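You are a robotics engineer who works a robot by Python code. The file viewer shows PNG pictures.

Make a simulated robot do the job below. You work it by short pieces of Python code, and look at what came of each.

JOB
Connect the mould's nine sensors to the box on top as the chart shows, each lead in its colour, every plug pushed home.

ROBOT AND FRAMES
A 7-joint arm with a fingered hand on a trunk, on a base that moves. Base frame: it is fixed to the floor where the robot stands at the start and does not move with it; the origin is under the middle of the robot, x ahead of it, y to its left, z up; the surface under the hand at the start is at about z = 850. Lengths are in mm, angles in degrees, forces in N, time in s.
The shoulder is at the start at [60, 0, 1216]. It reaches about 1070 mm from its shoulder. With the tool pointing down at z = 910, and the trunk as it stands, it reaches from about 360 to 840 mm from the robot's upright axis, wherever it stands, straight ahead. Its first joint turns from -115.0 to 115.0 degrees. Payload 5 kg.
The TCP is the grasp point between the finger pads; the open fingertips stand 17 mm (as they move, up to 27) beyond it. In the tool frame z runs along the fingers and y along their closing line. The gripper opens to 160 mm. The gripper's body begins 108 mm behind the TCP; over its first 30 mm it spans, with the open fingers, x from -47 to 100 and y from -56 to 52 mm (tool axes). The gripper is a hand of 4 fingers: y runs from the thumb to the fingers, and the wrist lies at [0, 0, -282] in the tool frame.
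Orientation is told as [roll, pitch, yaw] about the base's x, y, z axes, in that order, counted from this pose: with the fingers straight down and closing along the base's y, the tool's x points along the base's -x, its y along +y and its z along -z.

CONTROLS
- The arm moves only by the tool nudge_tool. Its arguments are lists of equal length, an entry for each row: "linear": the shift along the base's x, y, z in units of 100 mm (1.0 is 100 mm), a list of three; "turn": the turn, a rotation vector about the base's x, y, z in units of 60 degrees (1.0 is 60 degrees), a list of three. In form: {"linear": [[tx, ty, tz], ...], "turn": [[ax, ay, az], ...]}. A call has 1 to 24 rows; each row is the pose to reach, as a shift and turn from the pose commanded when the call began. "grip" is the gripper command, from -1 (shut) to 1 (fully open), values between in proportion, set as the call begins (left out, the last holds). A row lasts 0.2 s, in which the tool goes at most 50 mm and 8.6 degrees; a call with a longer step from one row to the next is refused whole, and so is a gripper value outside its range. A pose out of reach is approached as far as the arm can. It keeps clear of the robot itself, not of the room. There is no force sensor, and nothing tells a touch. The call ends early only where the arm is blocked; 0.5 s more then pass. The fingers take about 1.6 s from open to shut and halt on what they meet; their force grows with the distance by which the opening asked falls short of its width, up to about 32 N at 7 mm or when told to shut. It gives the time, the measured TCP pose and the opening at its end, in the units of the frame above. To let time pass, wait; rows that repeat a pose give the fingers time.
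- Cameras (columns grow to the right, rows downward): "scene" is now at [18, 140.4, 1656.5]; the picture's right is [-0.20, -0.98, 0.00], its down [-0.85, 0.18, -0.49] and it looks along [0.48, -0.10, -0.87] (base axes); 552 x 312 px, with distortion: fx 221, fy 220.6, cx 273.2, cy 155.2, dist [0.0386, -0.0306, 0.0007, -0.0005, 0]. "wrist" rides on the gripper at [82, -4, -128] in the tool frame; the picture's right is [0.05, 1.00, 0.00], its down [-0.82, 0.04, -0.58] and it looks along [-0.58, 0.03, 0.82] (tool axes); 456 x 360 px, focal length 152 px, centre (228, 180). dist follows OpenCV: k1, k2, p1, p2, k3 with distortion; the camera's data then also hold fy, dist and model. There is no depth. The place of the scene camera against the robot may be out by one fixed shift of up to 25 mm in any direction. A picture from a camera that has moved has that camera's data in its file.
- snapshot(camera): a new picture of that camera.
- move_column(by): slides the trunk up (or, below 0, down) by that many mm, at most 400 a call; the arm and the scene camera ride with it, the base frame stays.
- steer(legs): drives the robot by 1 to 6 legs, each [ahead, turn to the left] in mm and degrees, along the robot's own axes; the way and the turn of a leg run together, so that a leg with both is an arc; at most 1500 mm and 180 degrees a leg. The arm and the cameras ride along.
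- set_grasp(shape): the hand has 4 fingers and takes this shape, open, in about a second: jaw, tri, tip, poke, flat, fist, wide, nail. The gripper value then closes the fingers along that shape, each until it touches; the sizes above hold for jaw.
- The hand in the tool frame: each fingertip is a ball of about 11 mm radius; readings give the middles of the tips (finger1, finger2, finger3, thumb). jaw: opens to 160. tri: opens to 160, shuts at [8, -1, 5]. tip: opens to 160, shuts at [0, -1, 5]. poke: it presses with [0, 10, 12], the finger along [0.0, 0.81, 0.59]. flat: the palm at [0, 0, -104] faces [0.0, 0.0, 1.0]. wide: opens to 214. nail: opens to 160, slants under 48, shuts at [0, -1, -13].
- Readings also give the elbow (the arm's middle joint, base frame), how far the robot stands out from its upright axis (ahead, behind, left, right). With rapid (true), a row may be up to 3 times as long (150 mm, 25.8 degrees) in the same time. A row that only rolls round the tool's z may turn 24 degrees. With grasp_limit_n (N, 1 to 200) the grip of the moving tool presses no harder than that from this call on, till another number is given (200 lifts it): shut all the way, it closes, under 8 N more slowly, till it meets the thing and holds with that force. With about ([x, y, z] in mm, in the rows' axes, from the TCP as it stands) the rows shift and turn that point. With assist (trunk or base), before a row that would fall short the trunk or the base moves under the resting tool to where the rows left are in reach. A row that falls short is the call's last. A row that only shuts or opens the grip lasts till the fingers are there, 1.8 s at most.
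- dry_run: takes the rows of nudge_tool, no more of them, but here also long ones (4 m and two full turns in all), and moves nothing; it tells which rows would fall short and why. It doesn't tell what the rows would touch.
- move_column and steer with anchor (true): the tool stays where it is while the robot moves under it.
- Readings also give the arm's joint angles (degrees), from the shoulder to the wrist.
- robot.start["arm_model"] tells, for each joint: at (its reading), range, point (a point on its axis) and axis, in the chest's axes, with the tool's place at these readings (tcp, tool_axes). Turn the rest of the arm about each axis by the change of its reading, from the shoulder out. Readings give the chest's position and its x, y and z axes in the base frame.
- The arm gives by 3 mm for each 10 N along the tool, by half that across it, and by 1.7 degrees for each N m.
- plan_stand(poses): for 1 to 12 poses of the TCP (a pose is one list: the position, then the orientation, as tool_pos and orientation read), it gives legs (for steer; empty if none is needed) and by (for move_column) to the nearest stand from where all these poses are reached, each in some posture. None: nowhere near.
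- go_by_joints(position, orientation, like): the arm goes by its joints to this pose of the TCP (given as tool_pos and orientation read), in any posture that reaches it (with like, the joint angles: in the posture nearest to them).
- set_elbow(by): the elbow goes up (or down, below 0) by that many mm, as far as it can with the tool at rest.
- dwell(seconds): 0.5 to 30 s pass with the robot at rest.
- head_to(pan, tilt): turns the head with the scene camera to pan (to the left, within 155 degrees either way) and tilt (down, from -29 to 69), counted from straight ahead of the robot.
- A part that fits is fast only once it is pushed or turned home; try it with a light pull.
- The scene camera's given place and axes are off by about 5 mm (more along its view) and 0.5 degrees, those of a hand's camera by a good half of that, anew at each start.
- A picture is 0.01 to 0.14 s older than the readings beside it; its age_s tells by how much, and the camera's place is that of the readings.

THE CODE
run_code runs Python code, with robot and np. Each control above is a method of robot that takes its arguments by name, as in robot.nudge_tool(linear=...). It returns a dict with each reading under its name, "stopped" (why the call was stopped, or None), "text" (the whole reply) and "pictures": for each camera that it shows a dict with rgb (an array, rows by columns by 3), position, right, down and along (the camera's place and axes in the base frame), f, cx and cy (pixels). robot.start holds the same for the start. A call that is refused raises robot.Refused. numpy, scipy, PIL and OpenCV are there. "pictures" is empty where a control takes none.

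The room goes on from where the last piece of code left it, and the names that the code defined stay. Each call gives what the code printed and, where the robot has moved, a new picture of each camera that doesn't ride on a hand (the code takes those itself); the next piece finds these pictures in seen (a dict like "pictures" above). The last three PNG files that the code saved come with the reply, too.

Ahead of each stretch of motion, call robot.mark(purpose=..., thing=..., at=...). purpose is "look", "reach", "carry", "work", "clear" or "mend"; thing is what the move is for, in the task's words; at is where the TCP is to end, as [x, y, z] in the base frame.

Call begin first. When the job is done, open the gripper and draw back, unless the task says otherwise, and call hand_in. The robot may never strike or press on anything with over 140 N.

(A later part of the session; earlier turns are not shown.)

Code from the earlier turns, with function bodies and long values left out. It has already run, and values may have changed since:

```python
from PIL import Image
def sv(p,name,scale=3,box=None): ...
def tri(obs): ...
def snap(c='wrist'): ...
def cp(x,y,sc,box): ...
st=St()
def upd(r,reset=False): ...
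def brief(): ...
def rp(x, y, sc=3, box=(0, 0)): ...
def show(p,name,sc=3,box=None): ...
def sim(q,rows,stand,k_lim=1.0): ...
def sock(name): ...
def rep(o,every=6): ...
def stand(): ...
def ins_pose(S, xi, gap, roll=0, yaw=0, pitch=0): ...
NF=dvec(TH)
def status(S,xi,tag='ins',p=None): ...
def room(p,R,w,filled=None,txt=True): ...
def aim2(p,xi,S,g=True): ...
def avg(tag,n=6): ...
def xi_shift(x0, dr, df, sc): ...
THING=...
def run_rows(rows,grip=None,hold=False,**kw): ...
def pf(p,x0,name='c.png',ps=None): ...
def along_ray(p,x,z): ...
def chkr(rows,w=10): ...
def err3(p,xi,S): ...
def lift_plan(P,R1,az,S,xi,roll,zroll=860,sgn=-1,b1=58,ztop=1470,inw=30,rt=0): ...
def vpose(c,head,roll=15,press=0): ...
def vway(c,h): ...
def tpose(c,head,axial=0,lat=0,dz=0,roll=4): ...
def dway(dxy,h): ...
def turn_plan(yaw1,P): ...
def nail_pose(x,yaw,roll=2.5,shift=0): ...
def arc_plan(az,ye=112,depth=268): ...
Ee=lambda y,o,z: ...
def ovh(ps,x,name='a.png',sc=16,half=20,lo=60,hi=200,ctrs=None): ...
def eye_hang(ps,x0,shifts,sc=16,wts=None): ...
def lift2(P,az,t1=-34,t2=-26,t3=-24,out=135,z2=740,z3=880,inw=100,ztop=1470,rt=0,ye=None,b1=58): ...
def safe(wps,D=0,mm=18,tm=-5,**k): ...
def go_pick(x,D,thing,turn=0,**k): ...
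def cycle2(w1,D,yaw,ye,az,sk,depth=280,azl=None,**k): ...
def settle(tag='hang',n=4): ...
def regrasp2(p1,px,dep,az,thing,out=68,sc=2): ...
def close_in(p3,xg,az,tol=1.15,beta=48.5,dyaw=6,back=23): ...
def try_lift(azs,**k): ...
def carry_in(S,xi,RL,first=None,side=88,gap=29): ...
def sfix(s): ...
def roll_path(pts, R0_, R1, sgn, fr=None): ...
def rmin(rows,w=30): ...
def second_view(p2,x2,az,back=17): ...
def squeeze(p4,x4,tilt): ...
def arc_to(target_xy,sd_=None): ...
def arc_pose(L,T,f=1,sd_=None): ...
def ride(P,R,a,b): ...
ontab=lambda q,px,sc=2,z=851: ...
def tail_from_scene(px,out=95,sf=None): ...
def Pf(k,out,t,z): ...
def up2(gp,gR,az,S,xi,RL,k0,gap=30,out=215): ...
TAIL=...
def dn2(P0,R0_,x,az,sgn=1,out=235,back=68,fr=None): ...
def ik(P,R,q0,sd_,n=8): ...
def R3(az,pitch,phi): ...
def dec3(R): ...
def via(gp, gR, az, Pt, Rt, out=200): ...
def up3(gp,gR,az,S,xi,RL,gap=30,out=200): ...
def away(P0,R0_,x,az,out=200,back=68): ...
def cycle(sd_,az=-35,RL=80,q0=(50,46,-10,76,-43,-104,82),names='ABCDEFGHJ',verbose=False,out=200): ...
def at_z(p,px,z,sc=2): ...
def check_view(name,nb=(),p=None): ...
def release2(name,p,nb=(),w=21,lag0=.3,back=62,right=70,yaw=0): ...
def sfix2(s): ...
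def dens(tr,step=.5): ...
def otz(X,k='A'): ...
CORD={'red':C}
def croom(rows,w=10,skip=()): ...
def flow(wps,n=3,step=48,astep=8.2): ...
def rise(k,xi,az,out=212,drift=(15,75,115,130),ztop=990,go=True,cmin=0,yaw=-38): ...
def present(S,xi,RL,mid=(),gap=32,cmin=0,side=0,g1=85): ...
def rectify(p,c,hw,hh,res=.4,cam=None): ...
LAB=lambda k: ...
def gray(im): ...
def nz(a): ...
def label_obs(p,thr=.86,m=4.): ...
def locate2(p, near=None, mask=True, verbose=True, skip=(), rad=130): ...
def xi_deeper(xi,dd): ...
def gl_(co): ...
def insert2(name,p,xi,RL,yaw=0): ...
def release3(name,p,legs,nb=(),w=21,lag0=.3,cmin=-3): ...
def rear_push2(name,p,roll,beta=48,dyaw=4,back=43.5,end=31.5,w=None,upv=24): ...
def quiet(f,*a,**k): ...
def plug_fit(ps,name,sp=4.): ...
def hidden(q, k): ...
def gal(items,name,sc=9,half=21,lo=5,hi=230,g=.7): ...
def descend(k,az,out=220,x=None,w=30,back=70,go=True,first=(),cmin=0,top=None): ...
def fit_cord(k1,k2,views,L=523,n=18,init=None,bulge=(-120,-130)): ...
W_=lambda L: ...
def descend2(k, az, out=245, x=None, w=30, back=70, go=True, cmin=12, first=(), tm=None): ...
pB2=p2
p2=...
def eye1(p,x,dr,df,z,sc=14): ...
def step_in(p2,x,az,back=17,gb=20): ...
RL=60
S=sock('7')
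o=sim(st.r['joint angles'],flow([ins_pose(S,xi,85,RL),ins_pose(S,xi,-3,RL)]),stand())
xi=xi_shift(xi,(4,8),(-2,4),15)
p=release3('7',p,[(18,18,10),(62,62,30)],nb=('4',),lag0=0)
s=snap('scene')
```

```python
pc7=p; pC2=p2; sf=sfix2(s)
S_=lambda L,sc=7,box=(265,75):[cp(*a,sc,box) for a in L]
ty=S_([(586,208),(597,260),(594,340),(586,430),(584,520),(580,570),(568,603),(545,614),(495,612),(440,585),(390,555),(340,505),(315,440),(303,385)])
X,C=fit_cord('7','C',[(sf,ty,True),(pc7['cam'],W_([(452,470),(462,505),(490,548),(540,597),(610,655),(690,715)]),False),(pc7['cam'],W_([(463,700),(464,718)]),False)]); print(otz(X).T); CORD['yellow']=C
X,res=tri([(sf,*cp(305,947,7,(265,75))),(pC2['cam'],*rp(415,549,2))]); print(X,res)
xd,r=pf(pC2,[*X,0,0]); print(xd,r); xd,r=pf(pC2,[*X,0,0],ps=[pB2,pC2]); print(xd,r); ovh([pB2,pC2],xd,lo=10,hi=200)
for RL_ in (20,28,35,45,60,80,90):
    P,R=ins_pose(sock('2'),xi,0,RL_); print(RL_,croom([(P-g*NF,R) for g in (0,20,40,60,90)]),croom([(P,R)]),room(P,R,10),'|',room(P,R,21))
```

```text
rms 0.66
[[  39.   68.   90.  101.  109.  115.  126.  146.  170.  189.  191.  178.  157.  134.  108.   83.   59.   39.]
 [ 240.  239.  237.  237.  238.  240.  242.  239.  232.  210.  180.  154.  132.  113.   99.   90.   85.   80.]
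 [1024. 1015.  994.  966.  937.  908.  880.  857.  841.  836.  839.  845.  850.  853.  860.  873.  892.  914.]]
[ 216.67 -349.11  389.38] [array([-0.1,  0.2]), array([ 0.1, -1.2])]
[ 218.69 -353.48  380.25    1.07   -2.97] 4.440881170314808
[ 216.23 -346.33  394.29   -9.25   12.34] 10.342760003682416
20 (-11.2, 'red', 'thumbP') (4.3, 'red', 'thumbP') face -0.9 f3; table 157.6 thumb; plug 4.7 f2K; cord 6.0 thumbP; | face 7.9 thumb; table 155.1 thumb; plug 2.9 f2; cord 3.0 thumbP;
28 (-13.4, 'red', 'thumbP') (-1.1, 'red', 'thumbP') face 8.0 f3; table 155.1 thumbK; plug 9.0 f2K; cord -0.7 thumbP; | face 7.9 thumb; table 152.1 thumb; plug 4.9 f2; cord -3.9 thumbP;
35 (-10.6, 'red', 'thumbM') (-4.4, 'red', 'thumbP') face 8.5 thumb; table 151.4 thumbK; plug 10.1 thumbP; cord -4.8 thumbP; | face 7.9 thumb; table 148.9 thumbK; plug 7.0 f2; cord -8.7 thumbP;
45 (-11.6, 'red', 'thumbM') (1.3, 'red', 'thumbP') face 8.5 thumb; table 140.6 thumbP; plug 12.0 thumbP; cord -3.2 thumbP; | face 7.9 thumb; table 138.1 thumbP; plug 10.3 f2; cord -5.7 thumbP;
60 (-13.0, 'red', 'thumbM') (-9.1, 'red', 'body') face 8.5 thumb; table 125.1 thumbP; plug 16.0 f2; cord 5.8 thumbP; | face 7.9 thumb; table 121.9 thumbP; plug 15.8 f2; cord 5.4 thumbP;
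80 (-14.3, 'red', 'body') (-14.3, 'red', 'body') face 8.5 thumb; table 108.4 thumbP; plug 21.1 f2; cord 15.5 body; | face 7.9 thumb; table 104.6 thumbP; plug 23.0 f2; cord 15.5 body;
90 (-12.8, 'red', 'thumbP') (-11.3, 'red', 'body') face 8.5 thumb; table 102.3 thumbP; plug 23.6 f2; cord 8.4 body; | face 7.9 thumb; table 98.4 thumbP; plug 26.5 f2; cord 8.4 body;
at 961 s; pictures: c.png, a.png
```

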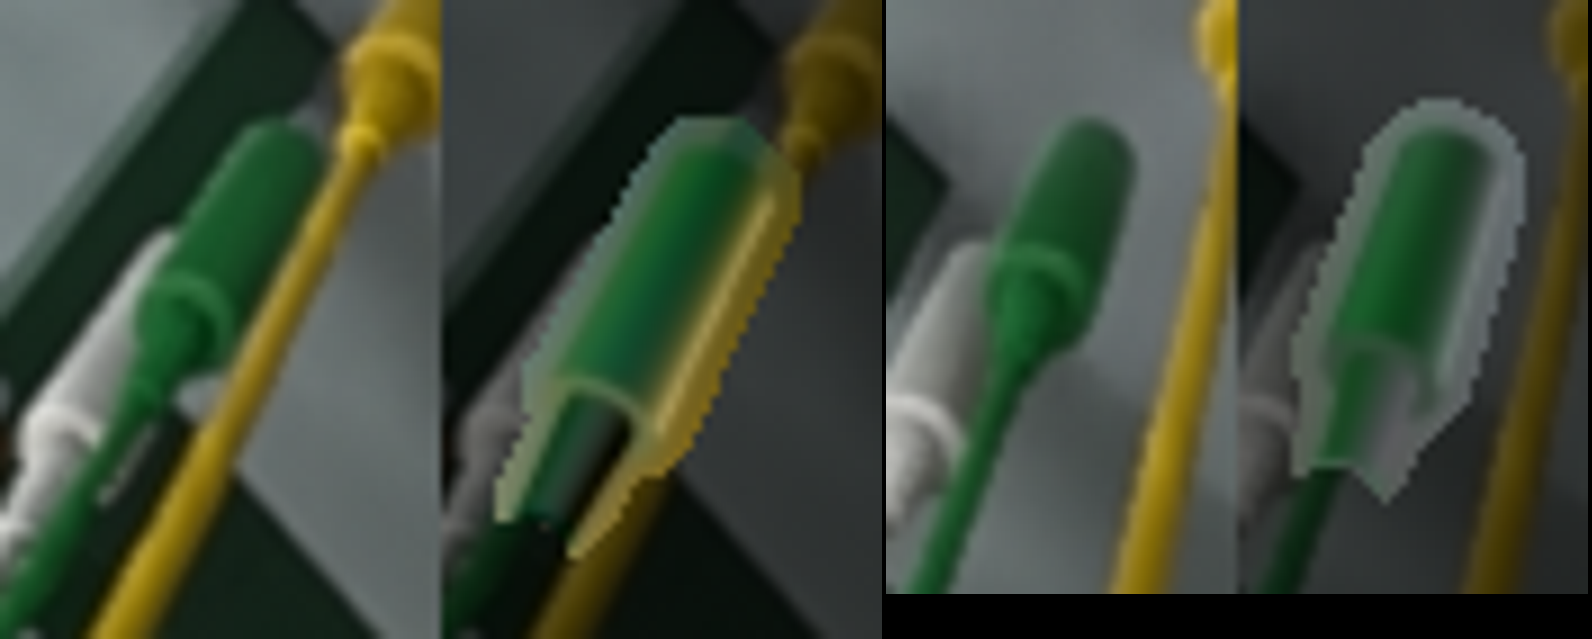

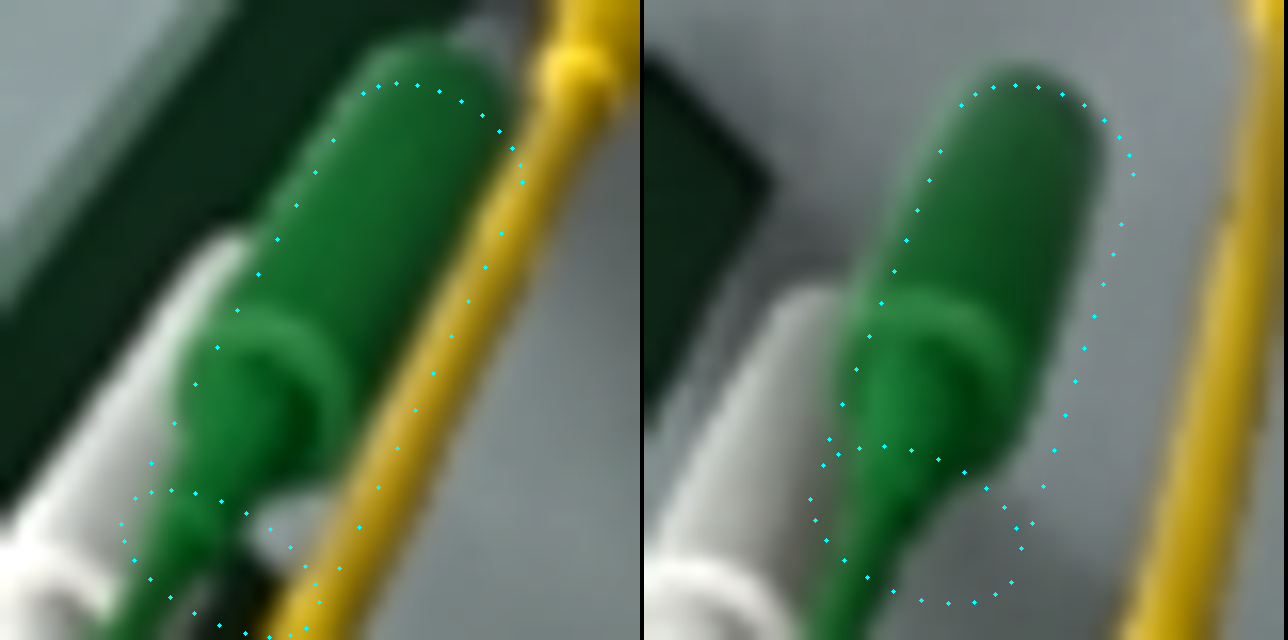

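```python
TAIL['D']=[216.3,-350,385]; az=-50
first=[(Pf('A',205,285,1010),R3(22,12,-100))]
r_=descend2('D',az,first=first,go=False)
```

```text
26 rows maxerr 0  min|q6| 3  maxstep 16  q4max 138 q1 -19..56 q5 -8..35 q7 101..144 end [ -3. 105. -57.  67.  35.  29. 144.] {'face': (np.float64(70.4), 'thumbP'), 'table': (np.float64(117.3), 'body'), 'plug': (np.float64(76.8), 'f2'), 'cord': (np.float64(67.0), 'thumb')}
(37.0, 'blue', 'body')
at 961 s; pictures: none, as the robot has not moved
```

```python
robot.mark(purpose='reach',thing=THING['D'],at=list(TAIL['D']))
print(st.r['elbow']); r=robot.set_elbow(by=200); upd(r); brief(); print(r['elbow'])
r_=descend2('D',az,first=first,go=False)
```

```text
[-193.6, -402.6, 1103.1]
t 963.2 pos [233.5, -525.3, 1056.0] ori [71.8, -24.5, -37.4] w 21.1 cmd-meas [ 1.25 -0.56  0.46] q [71.9, 54.8, -23.3, 45.0, -52.8, -108.3, 91.9] stop None
[-242.4, -440.8, 1148.3]
26 rows maxerr 0  min|q6| 45  maxstep 16  q4max 137 q1 18..70 q5 -53..112 q7 51..88 end [ 30.  87.  -0.  67. 112. -45.  51.] {'face': (np.float64(70.4), 'thumbP'), 'table': (np.float64(117.3), 'body'), 'plug': (np.float64(76.8), 'f2'), 'cord': (np.float64(67.0), 'thumb')}
(37.0, 'blue', 'body')
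at 963 s; pictures: scene
```

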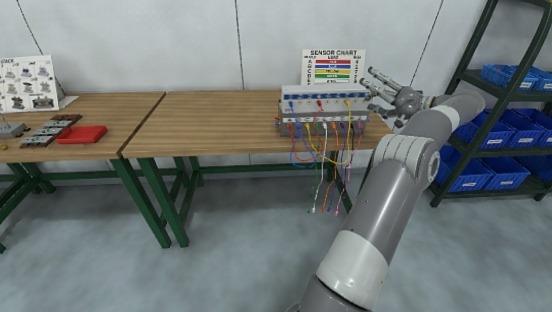

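```python
s=seen['scene']; sv(s,'d.png',7,(265,75,385,225)); s7=s
r_=descend2('D',az,first=first)
if r_: p2,x2=r_
sv(s7,'c.png',7,(265,75,385,225))
```

```text
26 rows maxerr 0  min|q6| 45  maxstep 16  q4max 137 q1 18..70 q5 -53..112 q7 51..88 end [ 30.  87.  -0.  67. 112. -45.  51.] {'face': (np.float64(70.4), 'thumbP'), 'table': (np.float64(117.3), 'body'), 'plug': (np.float64(76.8), 'f2'), 'cord': (np.float64(67.0), 'thumb')}
(37.0, 'blue', 'body')
t 969.7 pos [167.1, -296.3, 393.9] ori [8.2, 41.0, 135.6] w 31.1 cmd-meas [0.75 2.7  0.83] q [30.7, 86.2, 0.3, 67.4, 111.4, -45.5, 51.7] stop None
motion 0.02
D [ 215.61 -350.87  383.86    2.14   -3.4 ] 4.1
at 970 s; pictures: scene, b.png, a.png, c.png
```

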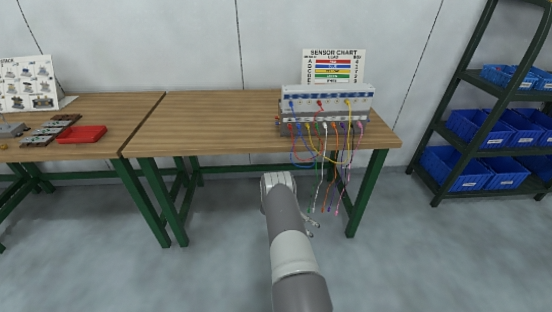

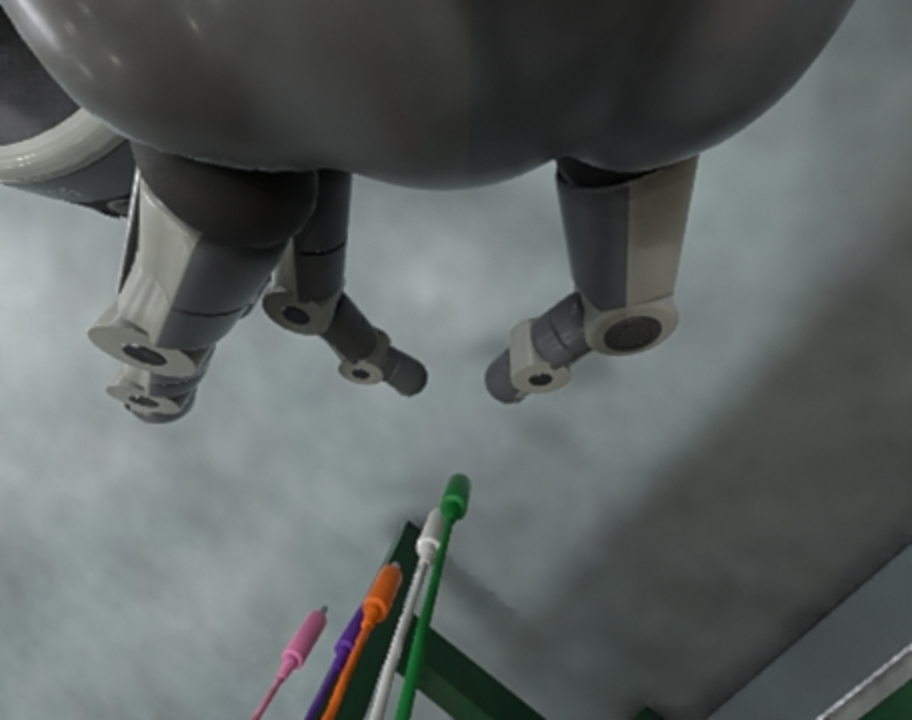

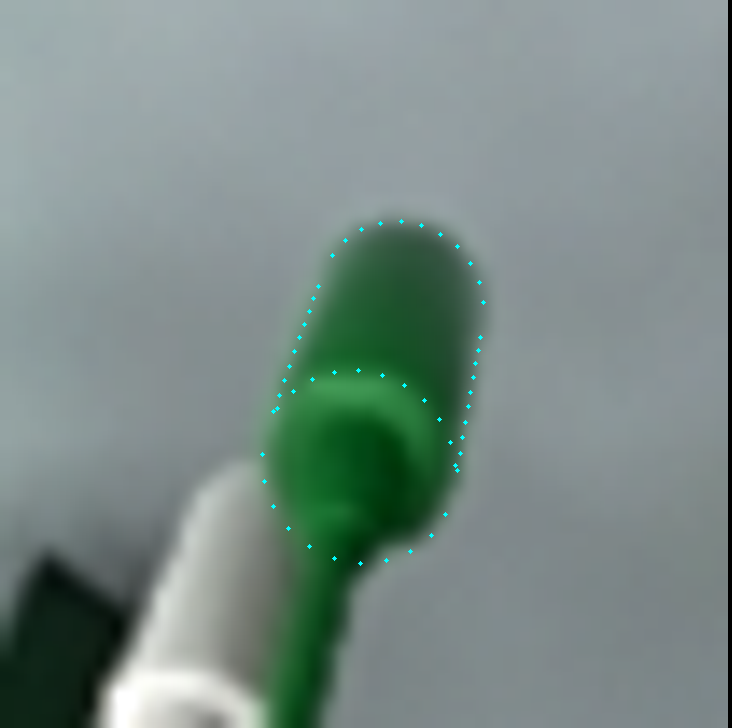

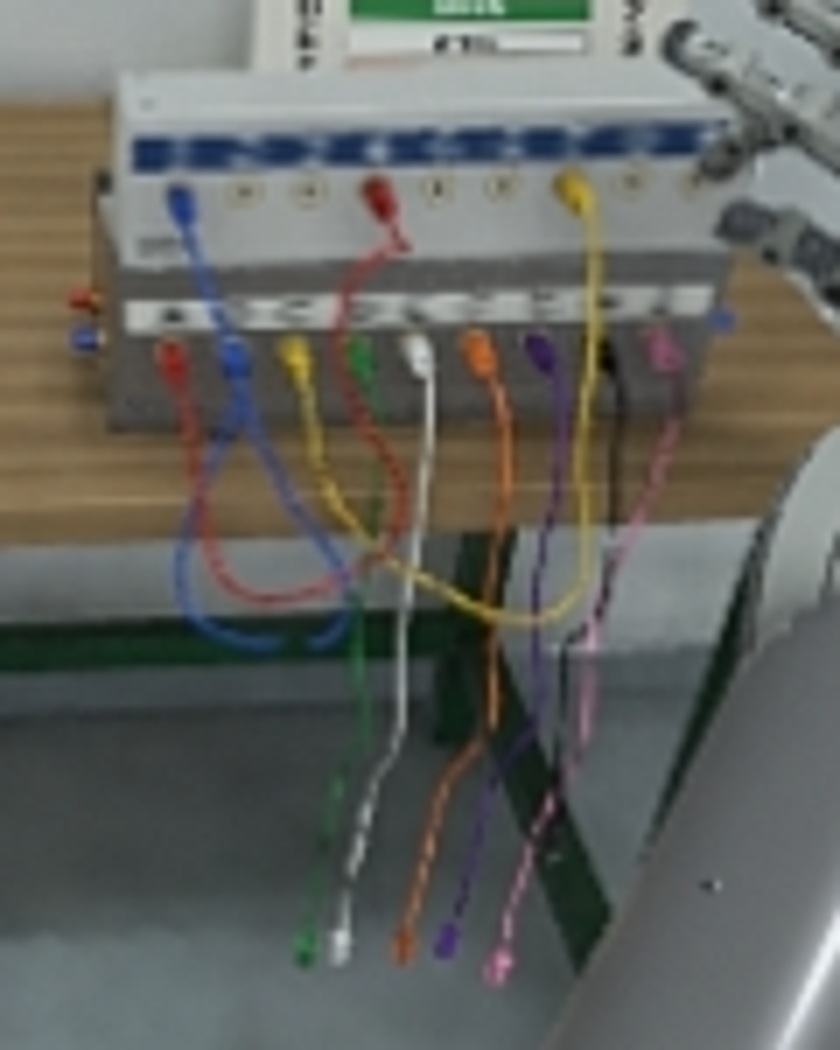

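```python
x2[3:]*=.8; p3,x3=step_in(p2,x2,az); brief(); x23,r=pf(p3,x2,ps=[p2,p3]); print('2+3',x23,r); print('all',pf(p3,x23,ps=[pC2,p2,p3])); ovh([p2,p3],x23,lo=10,hi=200)
```

```text
view3 [ 216.42 -351.5   380.82    1.6    -2.29] 3.9
t 970.8 pos [202.1, -332.9, 393.2] ori [8.9, 44.1, 135.8] w 31.1 cmd-meas [0.63 0.18 0.77] q [33.5, 90.5, -0.1, 58.5, 112.4, -47.1, 47.0] stop None
2+3 [ 216.21 -351.34  382.23    1.87   -3.02] 4.121722749156222
all (array([ 215.93, -350.2 ,  385.  ,    1.76,   -3.81]), np.float64(4.792485543617215))
at 971 s; pictures: scene, c.png, a.png
```

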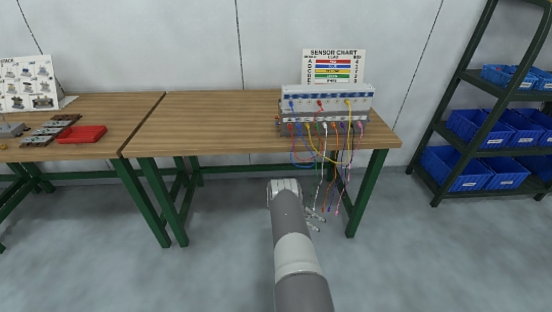

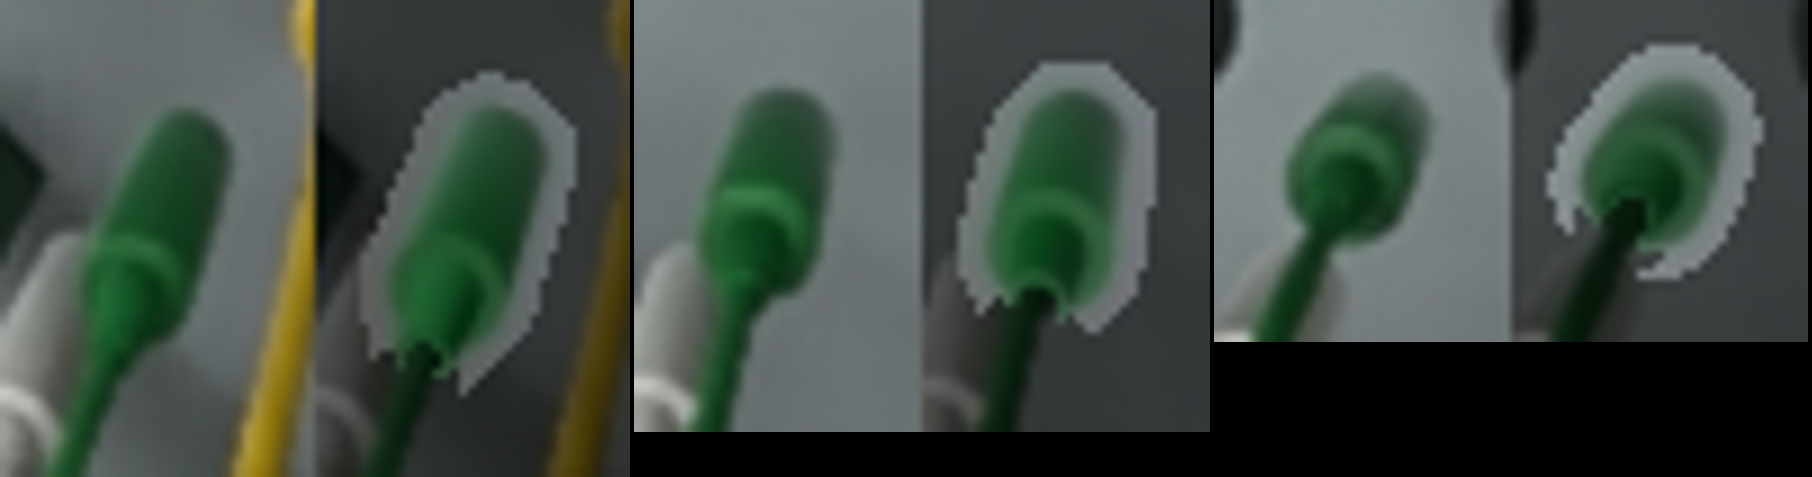

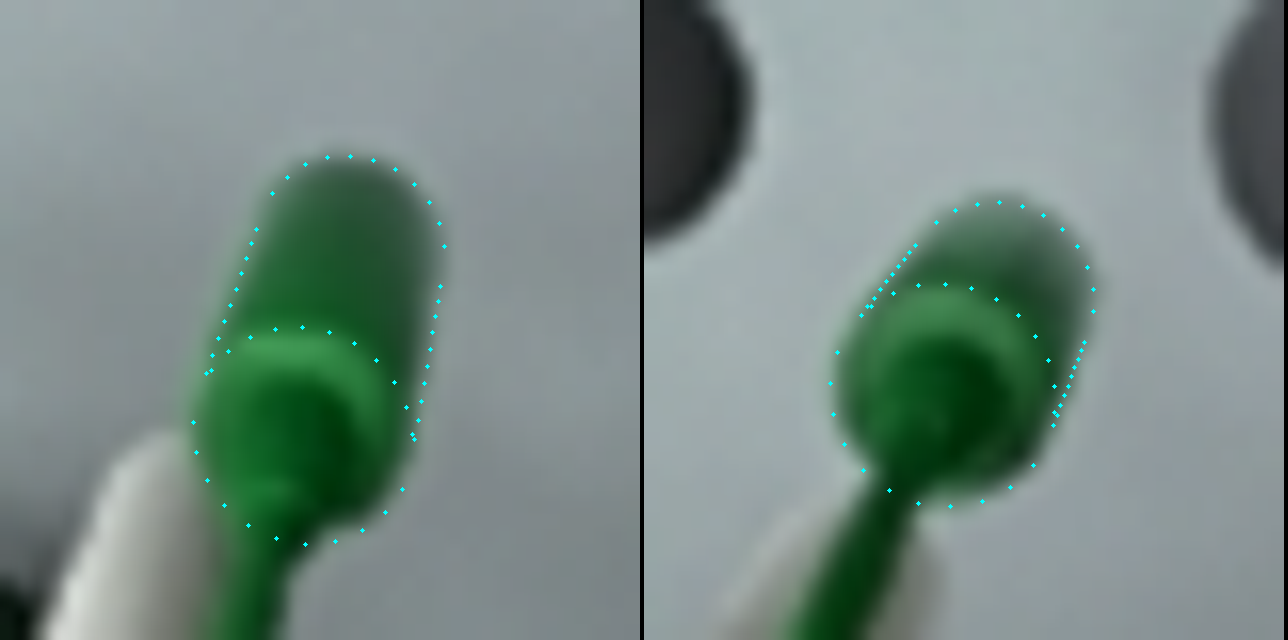

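```python
xg=along_ray(p3,np.r_[x3[:3],1.9,-3.0],383); print(xg)
p5,x4,xi=close_in(p3,xg,az,back=19.5)
```

```text
[ 216.19 -350.76  383.      1.9    -3.  ]
[ 215.81 -350.57  383.      0.58   -0.7 ] {'back': 20.5, 'pinch_left': -0.2, 'pinch_up': 1.3, 'beta': 45.8, 'dyaw': 6.4}
t 973.6 pos [212.5, -348.3, 392.7] ori [9.1, 44.8, 136.1] w 12.1 cmd-meas [0.34 0.97 0.05] q [34.7, 91.9, -0.3, 55.7, 112.2, -46.9, 45.5] stop None
[[30.0, 111.6, -4.0], [-0.8, 12.9, 5.7], [-29.8, 111.9, -5.5], [0.0, -17.8, 2.7]] apart 30.7
[ 0.52 -2.48  6.7  47.1   6.2 ]
at 974 s; pictures: scene, c.png, a.png
```

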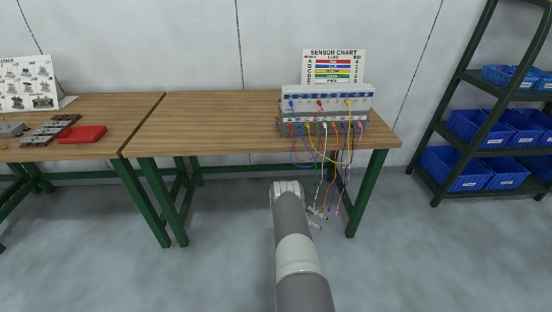

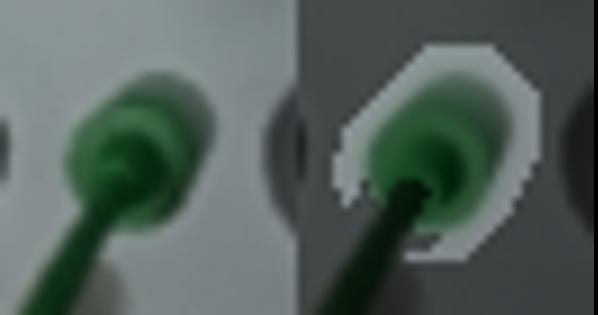

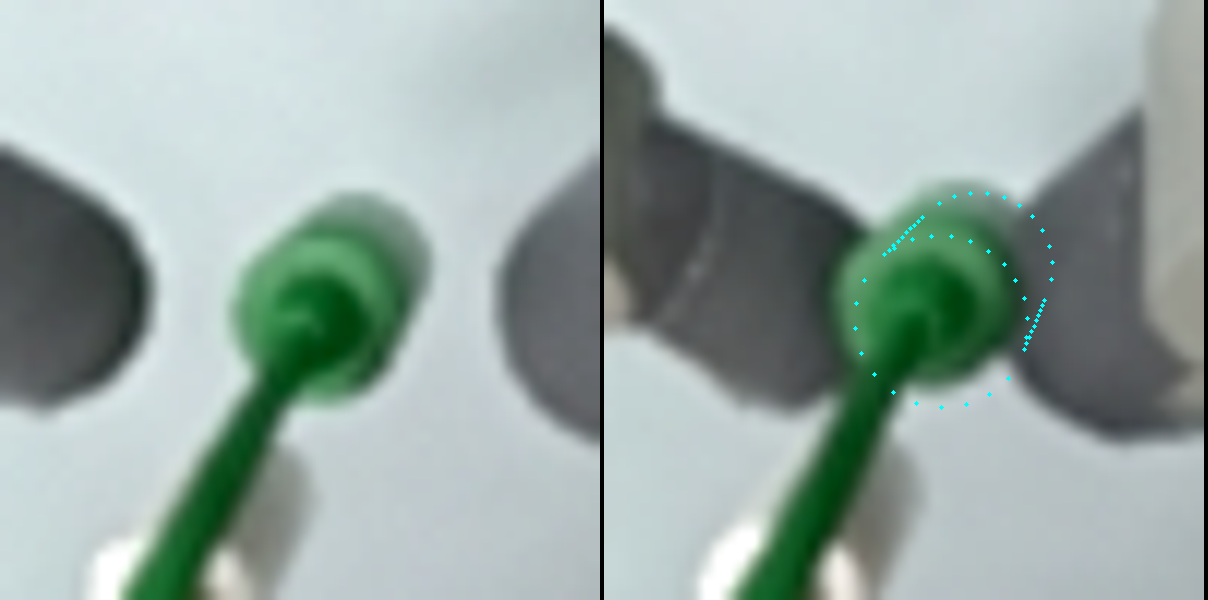

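```python
xi=xi_shift(xi,(-17,-24),(-18,-12),12); print(xi)
RL=35; S=sock('2'); p=rise('D',xi,az,out=238,drift=(0,40,60,45),ztop=1020,cmin=12)
```

```text
[-0.86 -0.86  5.67 48.89  5.54]
24 rows maxerr 0  min|q6| 47  maxstep 10  q4max 140 q1 6..34 q5 -9..112 q7 46..73 end [   6.   36.  -78.  133.   -9. -103.   71.] {'face': (np.float64(42.7), 'thumbP'), 'table': (np.float64(131.3), 'f1'), 'plug': (np.float64(183.2), 'f1'), 'cord': (np.float64(136.4), 'f1')}
(23.8, 'yellow', 'f1')
t 978.9 pos [73.7, -404.4, 1017.8] ori [87.5, -11.4, -79.2] w 12.2 cmd-meas [-0.16 -2.24  2.2 ] q [6.2, 36.0, -78.4, 133.1, -8.8, -103.1, 71.3] stop None
at 979 s; pictures: scene, a.png
```

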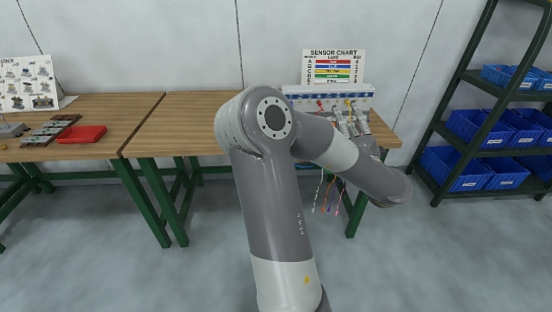

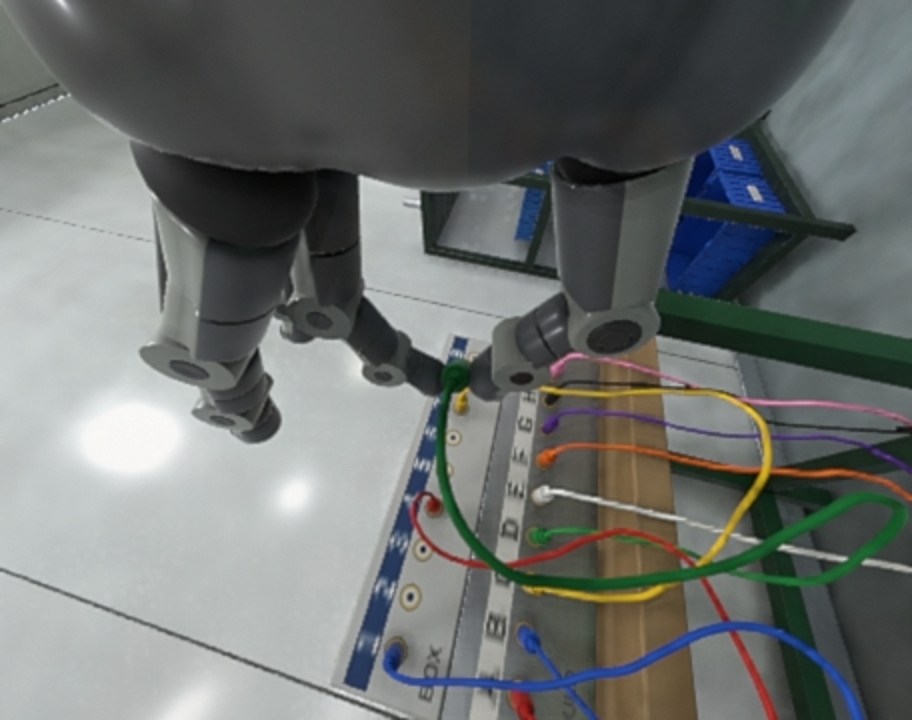

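```python
pm=p; locate2(pm)
for RL_ in (28,35):
  for gap_,upp in ((32,0),(24,0),(20,0)):
    p1,R1=ins_pose(S,xi,62,RL_); pe,_=ins_pose(S,xi,gap_,RL_)
    w=[(Pf('2',165,35,1062),ins_pose(S,xi,90,45,yaw=-12)[1]),(p1+[0,0,34],R1,34),(pe+[0,0,12]-4*NF,R1,20),(pe,R1,10)]
    rows=flow(w,n=3); print(RL_,gap_,[round(croom([r_])[0]) for r_ in rows],rep(sim(st.r['joint angles'],rows,stand())))
```

```text
marks 2(-0.0,-0.0) corr [ 0.17 -1.28  0.2 ] sd [0.82 0.97 0.54]
28 32 [121, 109, 92, 78, 66, 51, 33, 21, 10, -2, -12, -10, -11] maxerr 0  min|q6| 103  maxstep 7  q4max 132 q1 -1..7 q5 -36..-11 q7 68..72 end [   7.   57.  -88.   88.  -34. -104.   68.]
28 24 [121, 110, 94, 80, 70, 56, 40, 25, 14, 2, -8, -13, -7, -5] maxerr 0  min|q6| 103  maxstep 6  q4max 132 q1 -1..8 q5 -36..-11 q7 69..72 end [   8.   57.  -87.   86.  -34. -103.   69.]
28 20 [121, 110, 93, 79, 69, 54, 38, 24, 13, 1, -9, -9, -5, -4] maxerr 0  min|q6| 103  maxstep 6  q4max 132 q1 -1..8 q5 -36..-11 q7 69..72 end [   8.   58.  -87.   85.  -34. -103.   69.]
35 32 [121, 109, 92, 78, 67, 51, 33, 19, 6, -5, -13, -10, -8] maxerr 0  min|q6| 103  maxstep 7  q4max 132 q1 -1..10 q5 -35..-11 q7 71..73 end [  10.   55.  -83.   88.  -32. -105.   71.]
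35 24 [121, 110, 94, 80, 70, 56, 40, 25, 12, -2, -12, -9, -6, -6] maxerr 0  min|q6| 103  maxstep 6  q4max 132 q1 -1..11 q5 -35..-11 q7 71..73 end [  11.   55.  -83.   86.  -32. -105.   72.]
35 20 [121, 110, 93, 79, 69, 55, 38, 24, 12, -3, -13, -6, -4, -4] maxerr 0  min|q6| 103  maxstep 7  q4max 132 q1 -1..11 q5 -35..-11 q7 71..73 end [  11.   55.  -82.   85.  -32. -104.   72.]
at 979 s; pictures: none, as the robot has not moved
```

```python
RL=30; p1,R1=ins_pose(S,xi,56,RL); pe,_=ins_pose(S,xi,25,RL)
w=[(Pf('2',165,35,1062),ins_pose(S,xi,90,45,yaw=-12)[1]),(p1+[0,0,34],R1,34),(pe+[0,0,12]-3*NF,R1,18),(pe,R1,8)]
rows=flow(w,n=3)
if chkr(rows):
    run_rows(rows,hold=True); brief(); p=status(S,xi,p=avg('ins',3)); Image.fromarray(aim2(p,xi,S)).save('a.png'); show(p,'b.png',2)
```

```text
14 rows maxerr 0  min|q6| 103  maxstep 7  q4max 132 q1 -1..8 q5 -35..-11 q7 70..72 end [   8.   57.  -86.   86.  -33. -104.   70.] {'face': (np.float64(32.2), 'f3'), 'table': (np.float64(154.5), 'thumbK'), 'plug': (np.float64(16.8), 'f2'), 'cord': (np.float64(12.2), 'thumbP')}
t 982.1 pos [238.3, -262.6, 1026.0] ori [43.2, -43.2, -19.6] w 12.2 cmd-meas [-0.73  0.39  1.26] q [8.2, 56.6, -86.0, 86.8, -33.4, -103.2, 69.4] stop None
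marks L2(0.0,-0.1) L3(0.0,-0.1) L7(-0.0,0.0) L8(-0.1,0.1) LA(0.0,-0.0) LB(-0.0,-0.0) LC(-0.1,-0.0) LE(-0.0,0.0) LF(-0.1,0.1) LG(0.2,0.1) 6(0.0,-0.0) corr [-0.73 -0.76 -0.02] sd [0.33 0.22 0.2 ]
{'gap': 25.2, 'tip_right': 0.62, 'tip_up': -0.03, 'yaw': -0.3, 'pitch': 0.1} lag n,t,z [ 0.2 -0.4  0.1] w 12.2 [-0.8, 12.9, 5.7] [-0.1, -17.9, 2.6] dR [ 0.14 -0.08 -0.28]
at 982 s; pictures: scene, a.png, b.png
```

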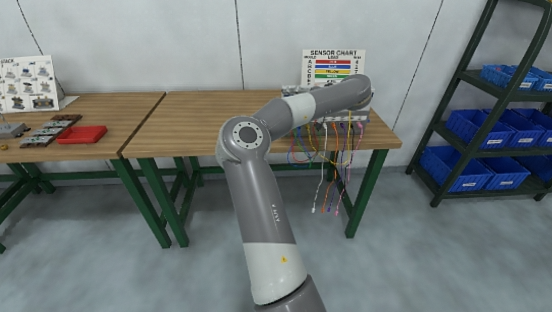

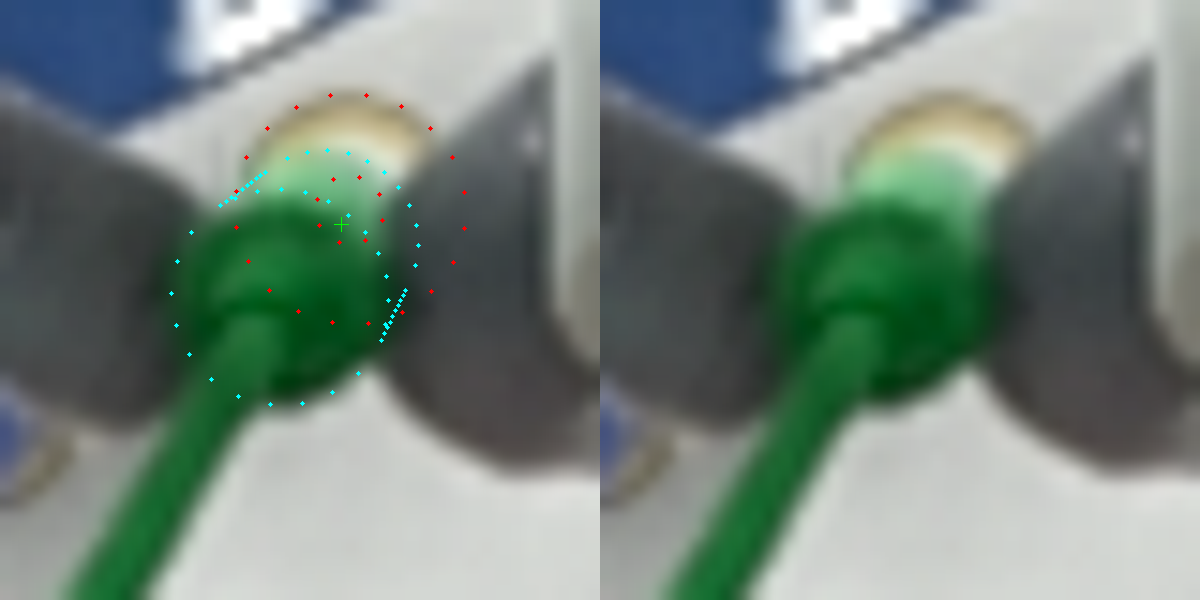

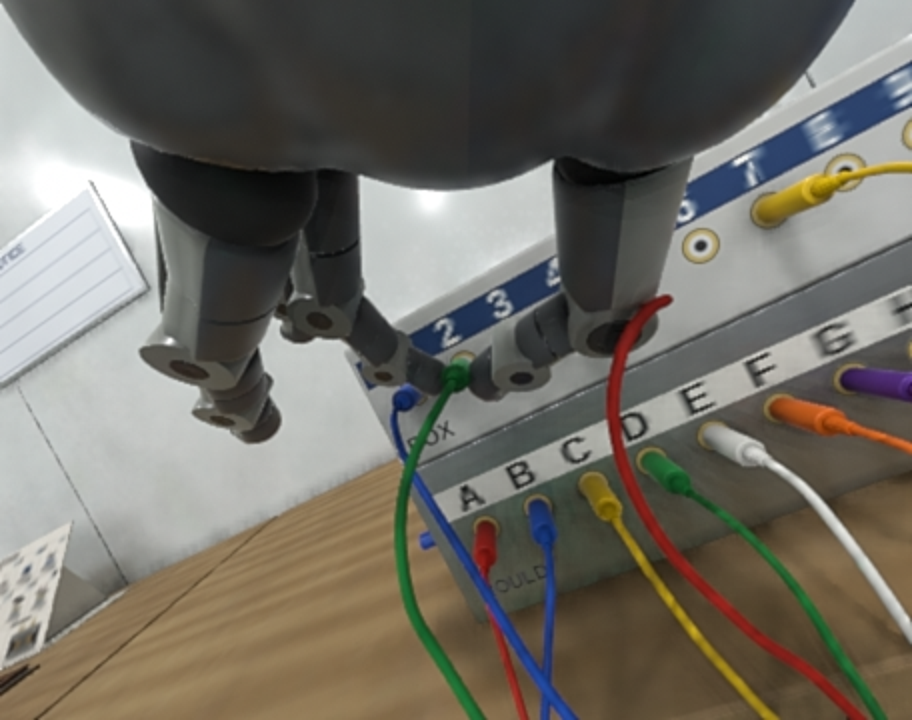

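```python
pD=p; xi=xi_shift(xi,(1,3),(-3,-1),15); print(xi)
p=insert2('2',p,xi,RL); brief()
print(plug_fit([pD,pc7],'7')); gal([[(pD,'7'),(pD,'C'),(pc7,'7')]],'b.png',sc=9,half=28)
```

```text
[-0.77 -0.85  5.75 48.34  4.89]
gap 17.0 tip [1.5 1.6] lag 0.2 -2.0 -1.5 f3 26.8 yaw -0.0 pitch -0.1 [-0.8, 12.9, 5.7] [-0.1, -17.9, 2.6]
gap 16.6 tip [-0.7 -0.6] lag 1.0 -1.4 -1.0 f3 26.5 yaw 0.0 pitch -0.1 [-0.8, 12.9, 5.7] [-0.1, -17.9, 2.6]
gap 14.6 tip [0.8 0.1] lag 0.2 -2.2 -1.1 f3 24.5 yaw 0.0 pitch -0.1 [-0.8, 12.9, 5.7] [-0.1, -17.9, 2.6]
gap 5.9 tip [-1.9 -0.1] lag 0.0 -0.3 -0.8 f3 15.7 yaw -0.0 pitch -0.1 [-0.8, 12.9, 5.7] [-0.1, -17.9, 2.6]
gap -0.1 tip [-0.7 -0.2] lag 3.1 -0.8 -0.4 f3 9.5 yaw -0.1 pitch -0.2 [-0.8, 12.9, 5.7] [-0.1, -17.9, 2.6]
gap -5.2 tip [-0.9 -0.4] lag 3.0 -0.4 -0.0 f3 4.2 yaw -0.2 pitch -0.3 [-0.8, 12.9, 5.7] [-0.1, -17.9, 2.6]
gap -5.3 tip [-0.7 -0.2] lag 5.3 -0.2 0.1 f3 4.0 yaw -0.2 pitch -0.3 [-0.8, 12.9, 5.7] [-0.1, -17.9, 2.6]
gap -5.6 tip [-0.5 -0.2] lag 7.5 -0.2 0.2 f3 3.8 yaw -0.0 pitch -0.5 [-0.8, 12.9, 5.7] [-0.1, -17.9, 2.6]
t 988.6 pos [269.0, -258.2, 1027.3] ori [41.8, -42.2, -18.6] w 12.8 cmd-meas [6.43 1.23 0.46] q [11.8, 58.9, -84.6, 78.4, -34.4, -101.0, 73.6] stop None
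(array([ 0.36, -0.06,  0.14, -0.2 , -0.14]), np.float64(11.546257474350572), array([0.25, 0.17, 0.13, 0.54, 0.31]))
at 989 s; pictures: scene, a.png, b.png
```

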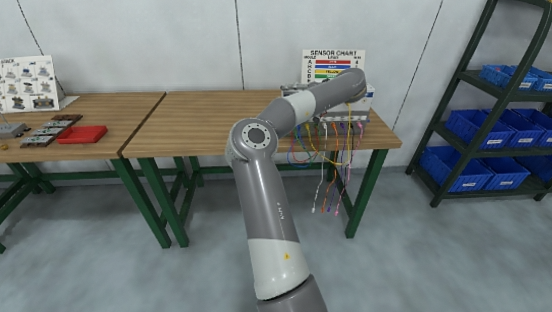

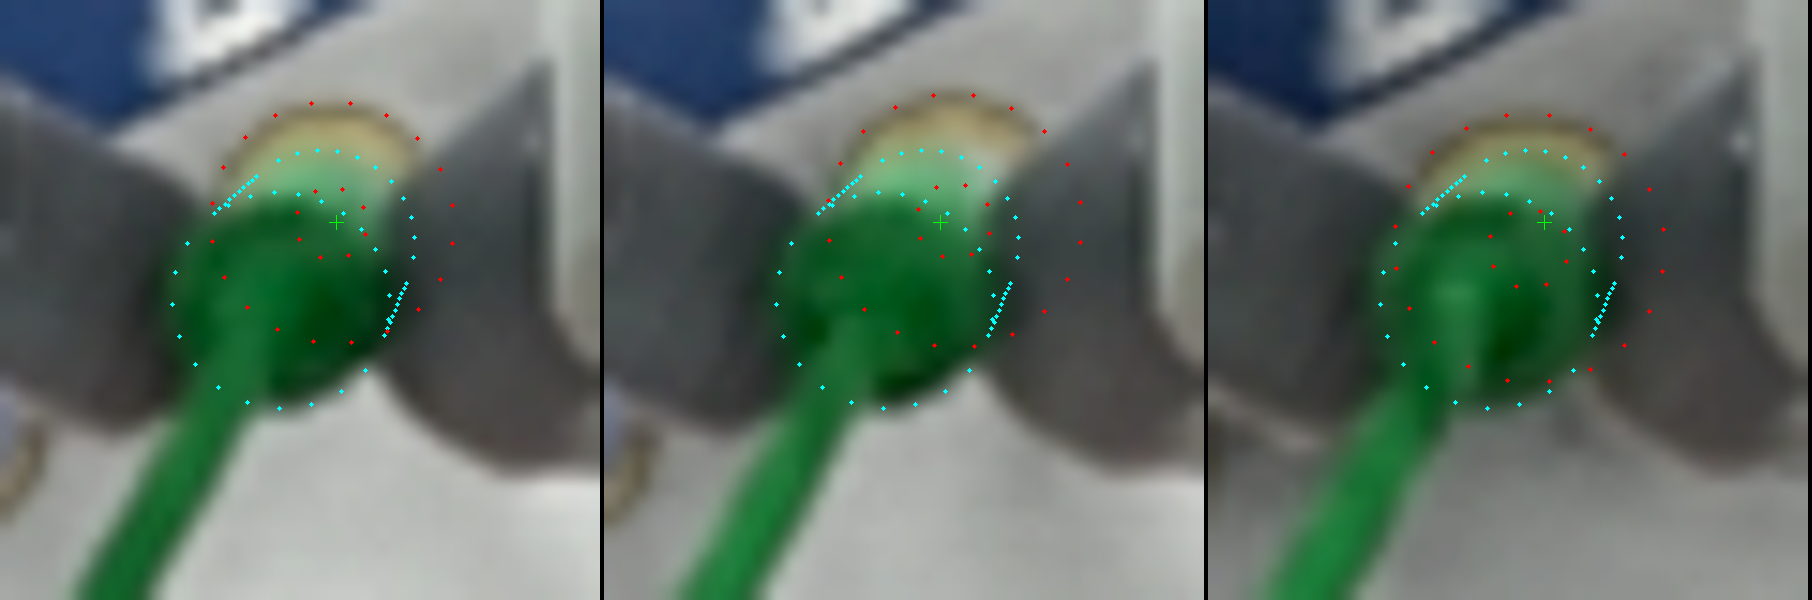

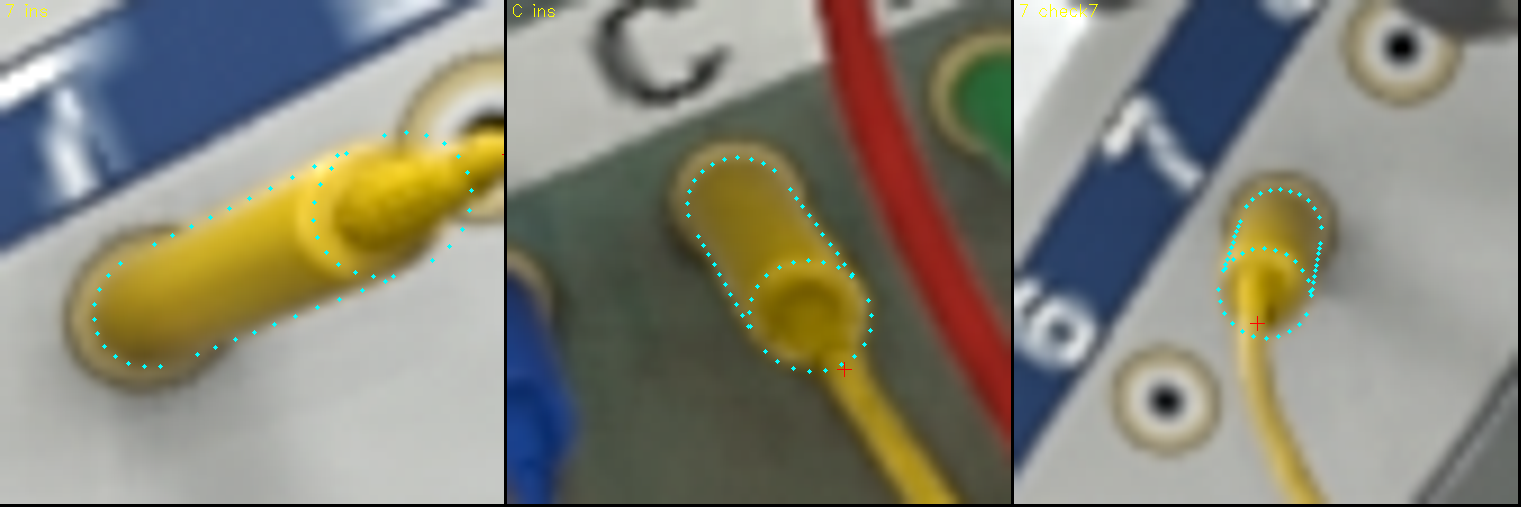

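```python
print(st.r['fingertips'])
p=release3('2',p,[(5,4,24),(45,22,78)],nb=('1','4'),lag0=.3,cmin=-6)
```

```text
[[30.9, 94.3, 4.5], [-0.8, 12.9, 5.7], [-29.4, 94.0, 4.6], [-0.1, -17.9, 2.6]]
(-3.1, 'red', 'thumbP') {'face': (5.6, 'thumb'), 'table': (160.5, 'thumb'), 'plug': (7.2, 'thumbP'), 'cord': (-1.2, 'thumbP')}
eased lag [1.1 0.  0.3] moved back 0.8
t 992.1 pos [228.4, -285.2, 1106.1] ori [42.2, -42.5, -19.0] w 22.1 cmd-meas [-2.2   0.15 -0.34] q [12.0, 51.0, -88.0, 78.4, -38.1, -107.1, 78.4] stop None
marks L1(0.1,-0.1) L2(0.1,-0.1) L3(-0.0,-0.0) L4(0.0,-0.1) L6(0.0,0.0) L7(0.1,0.0) L8(-0.1,0.0) LB(-1.0,0.1) LC(-0.1,0.0) LE(0.9,0.0) LF(-0.5,0.1) LG(0.2,0.0) 3(0.0,0.0) 5(-0.0,0.0) 6(-0.0,-0.0) 8(-0.0,0.0) corr [-0.65 -0.03  1.05] sd [0.36 0.21 0.2 ]
2 gap,right,up,yaw,pitch [-1.16 -0.03 -0.01 -0.68 -0.46] rms 4.3
1 gap,right,up,yaw,pitch [-0.38  0.07 -0.08  0.94 -0.38] rms 5.7
4 gap,right,up,yaw,pitch [-0.54  0.36 -0.    2.57 -0.89] rms 5.4
at 992 s; pictures: scene, a.png, b.png
```

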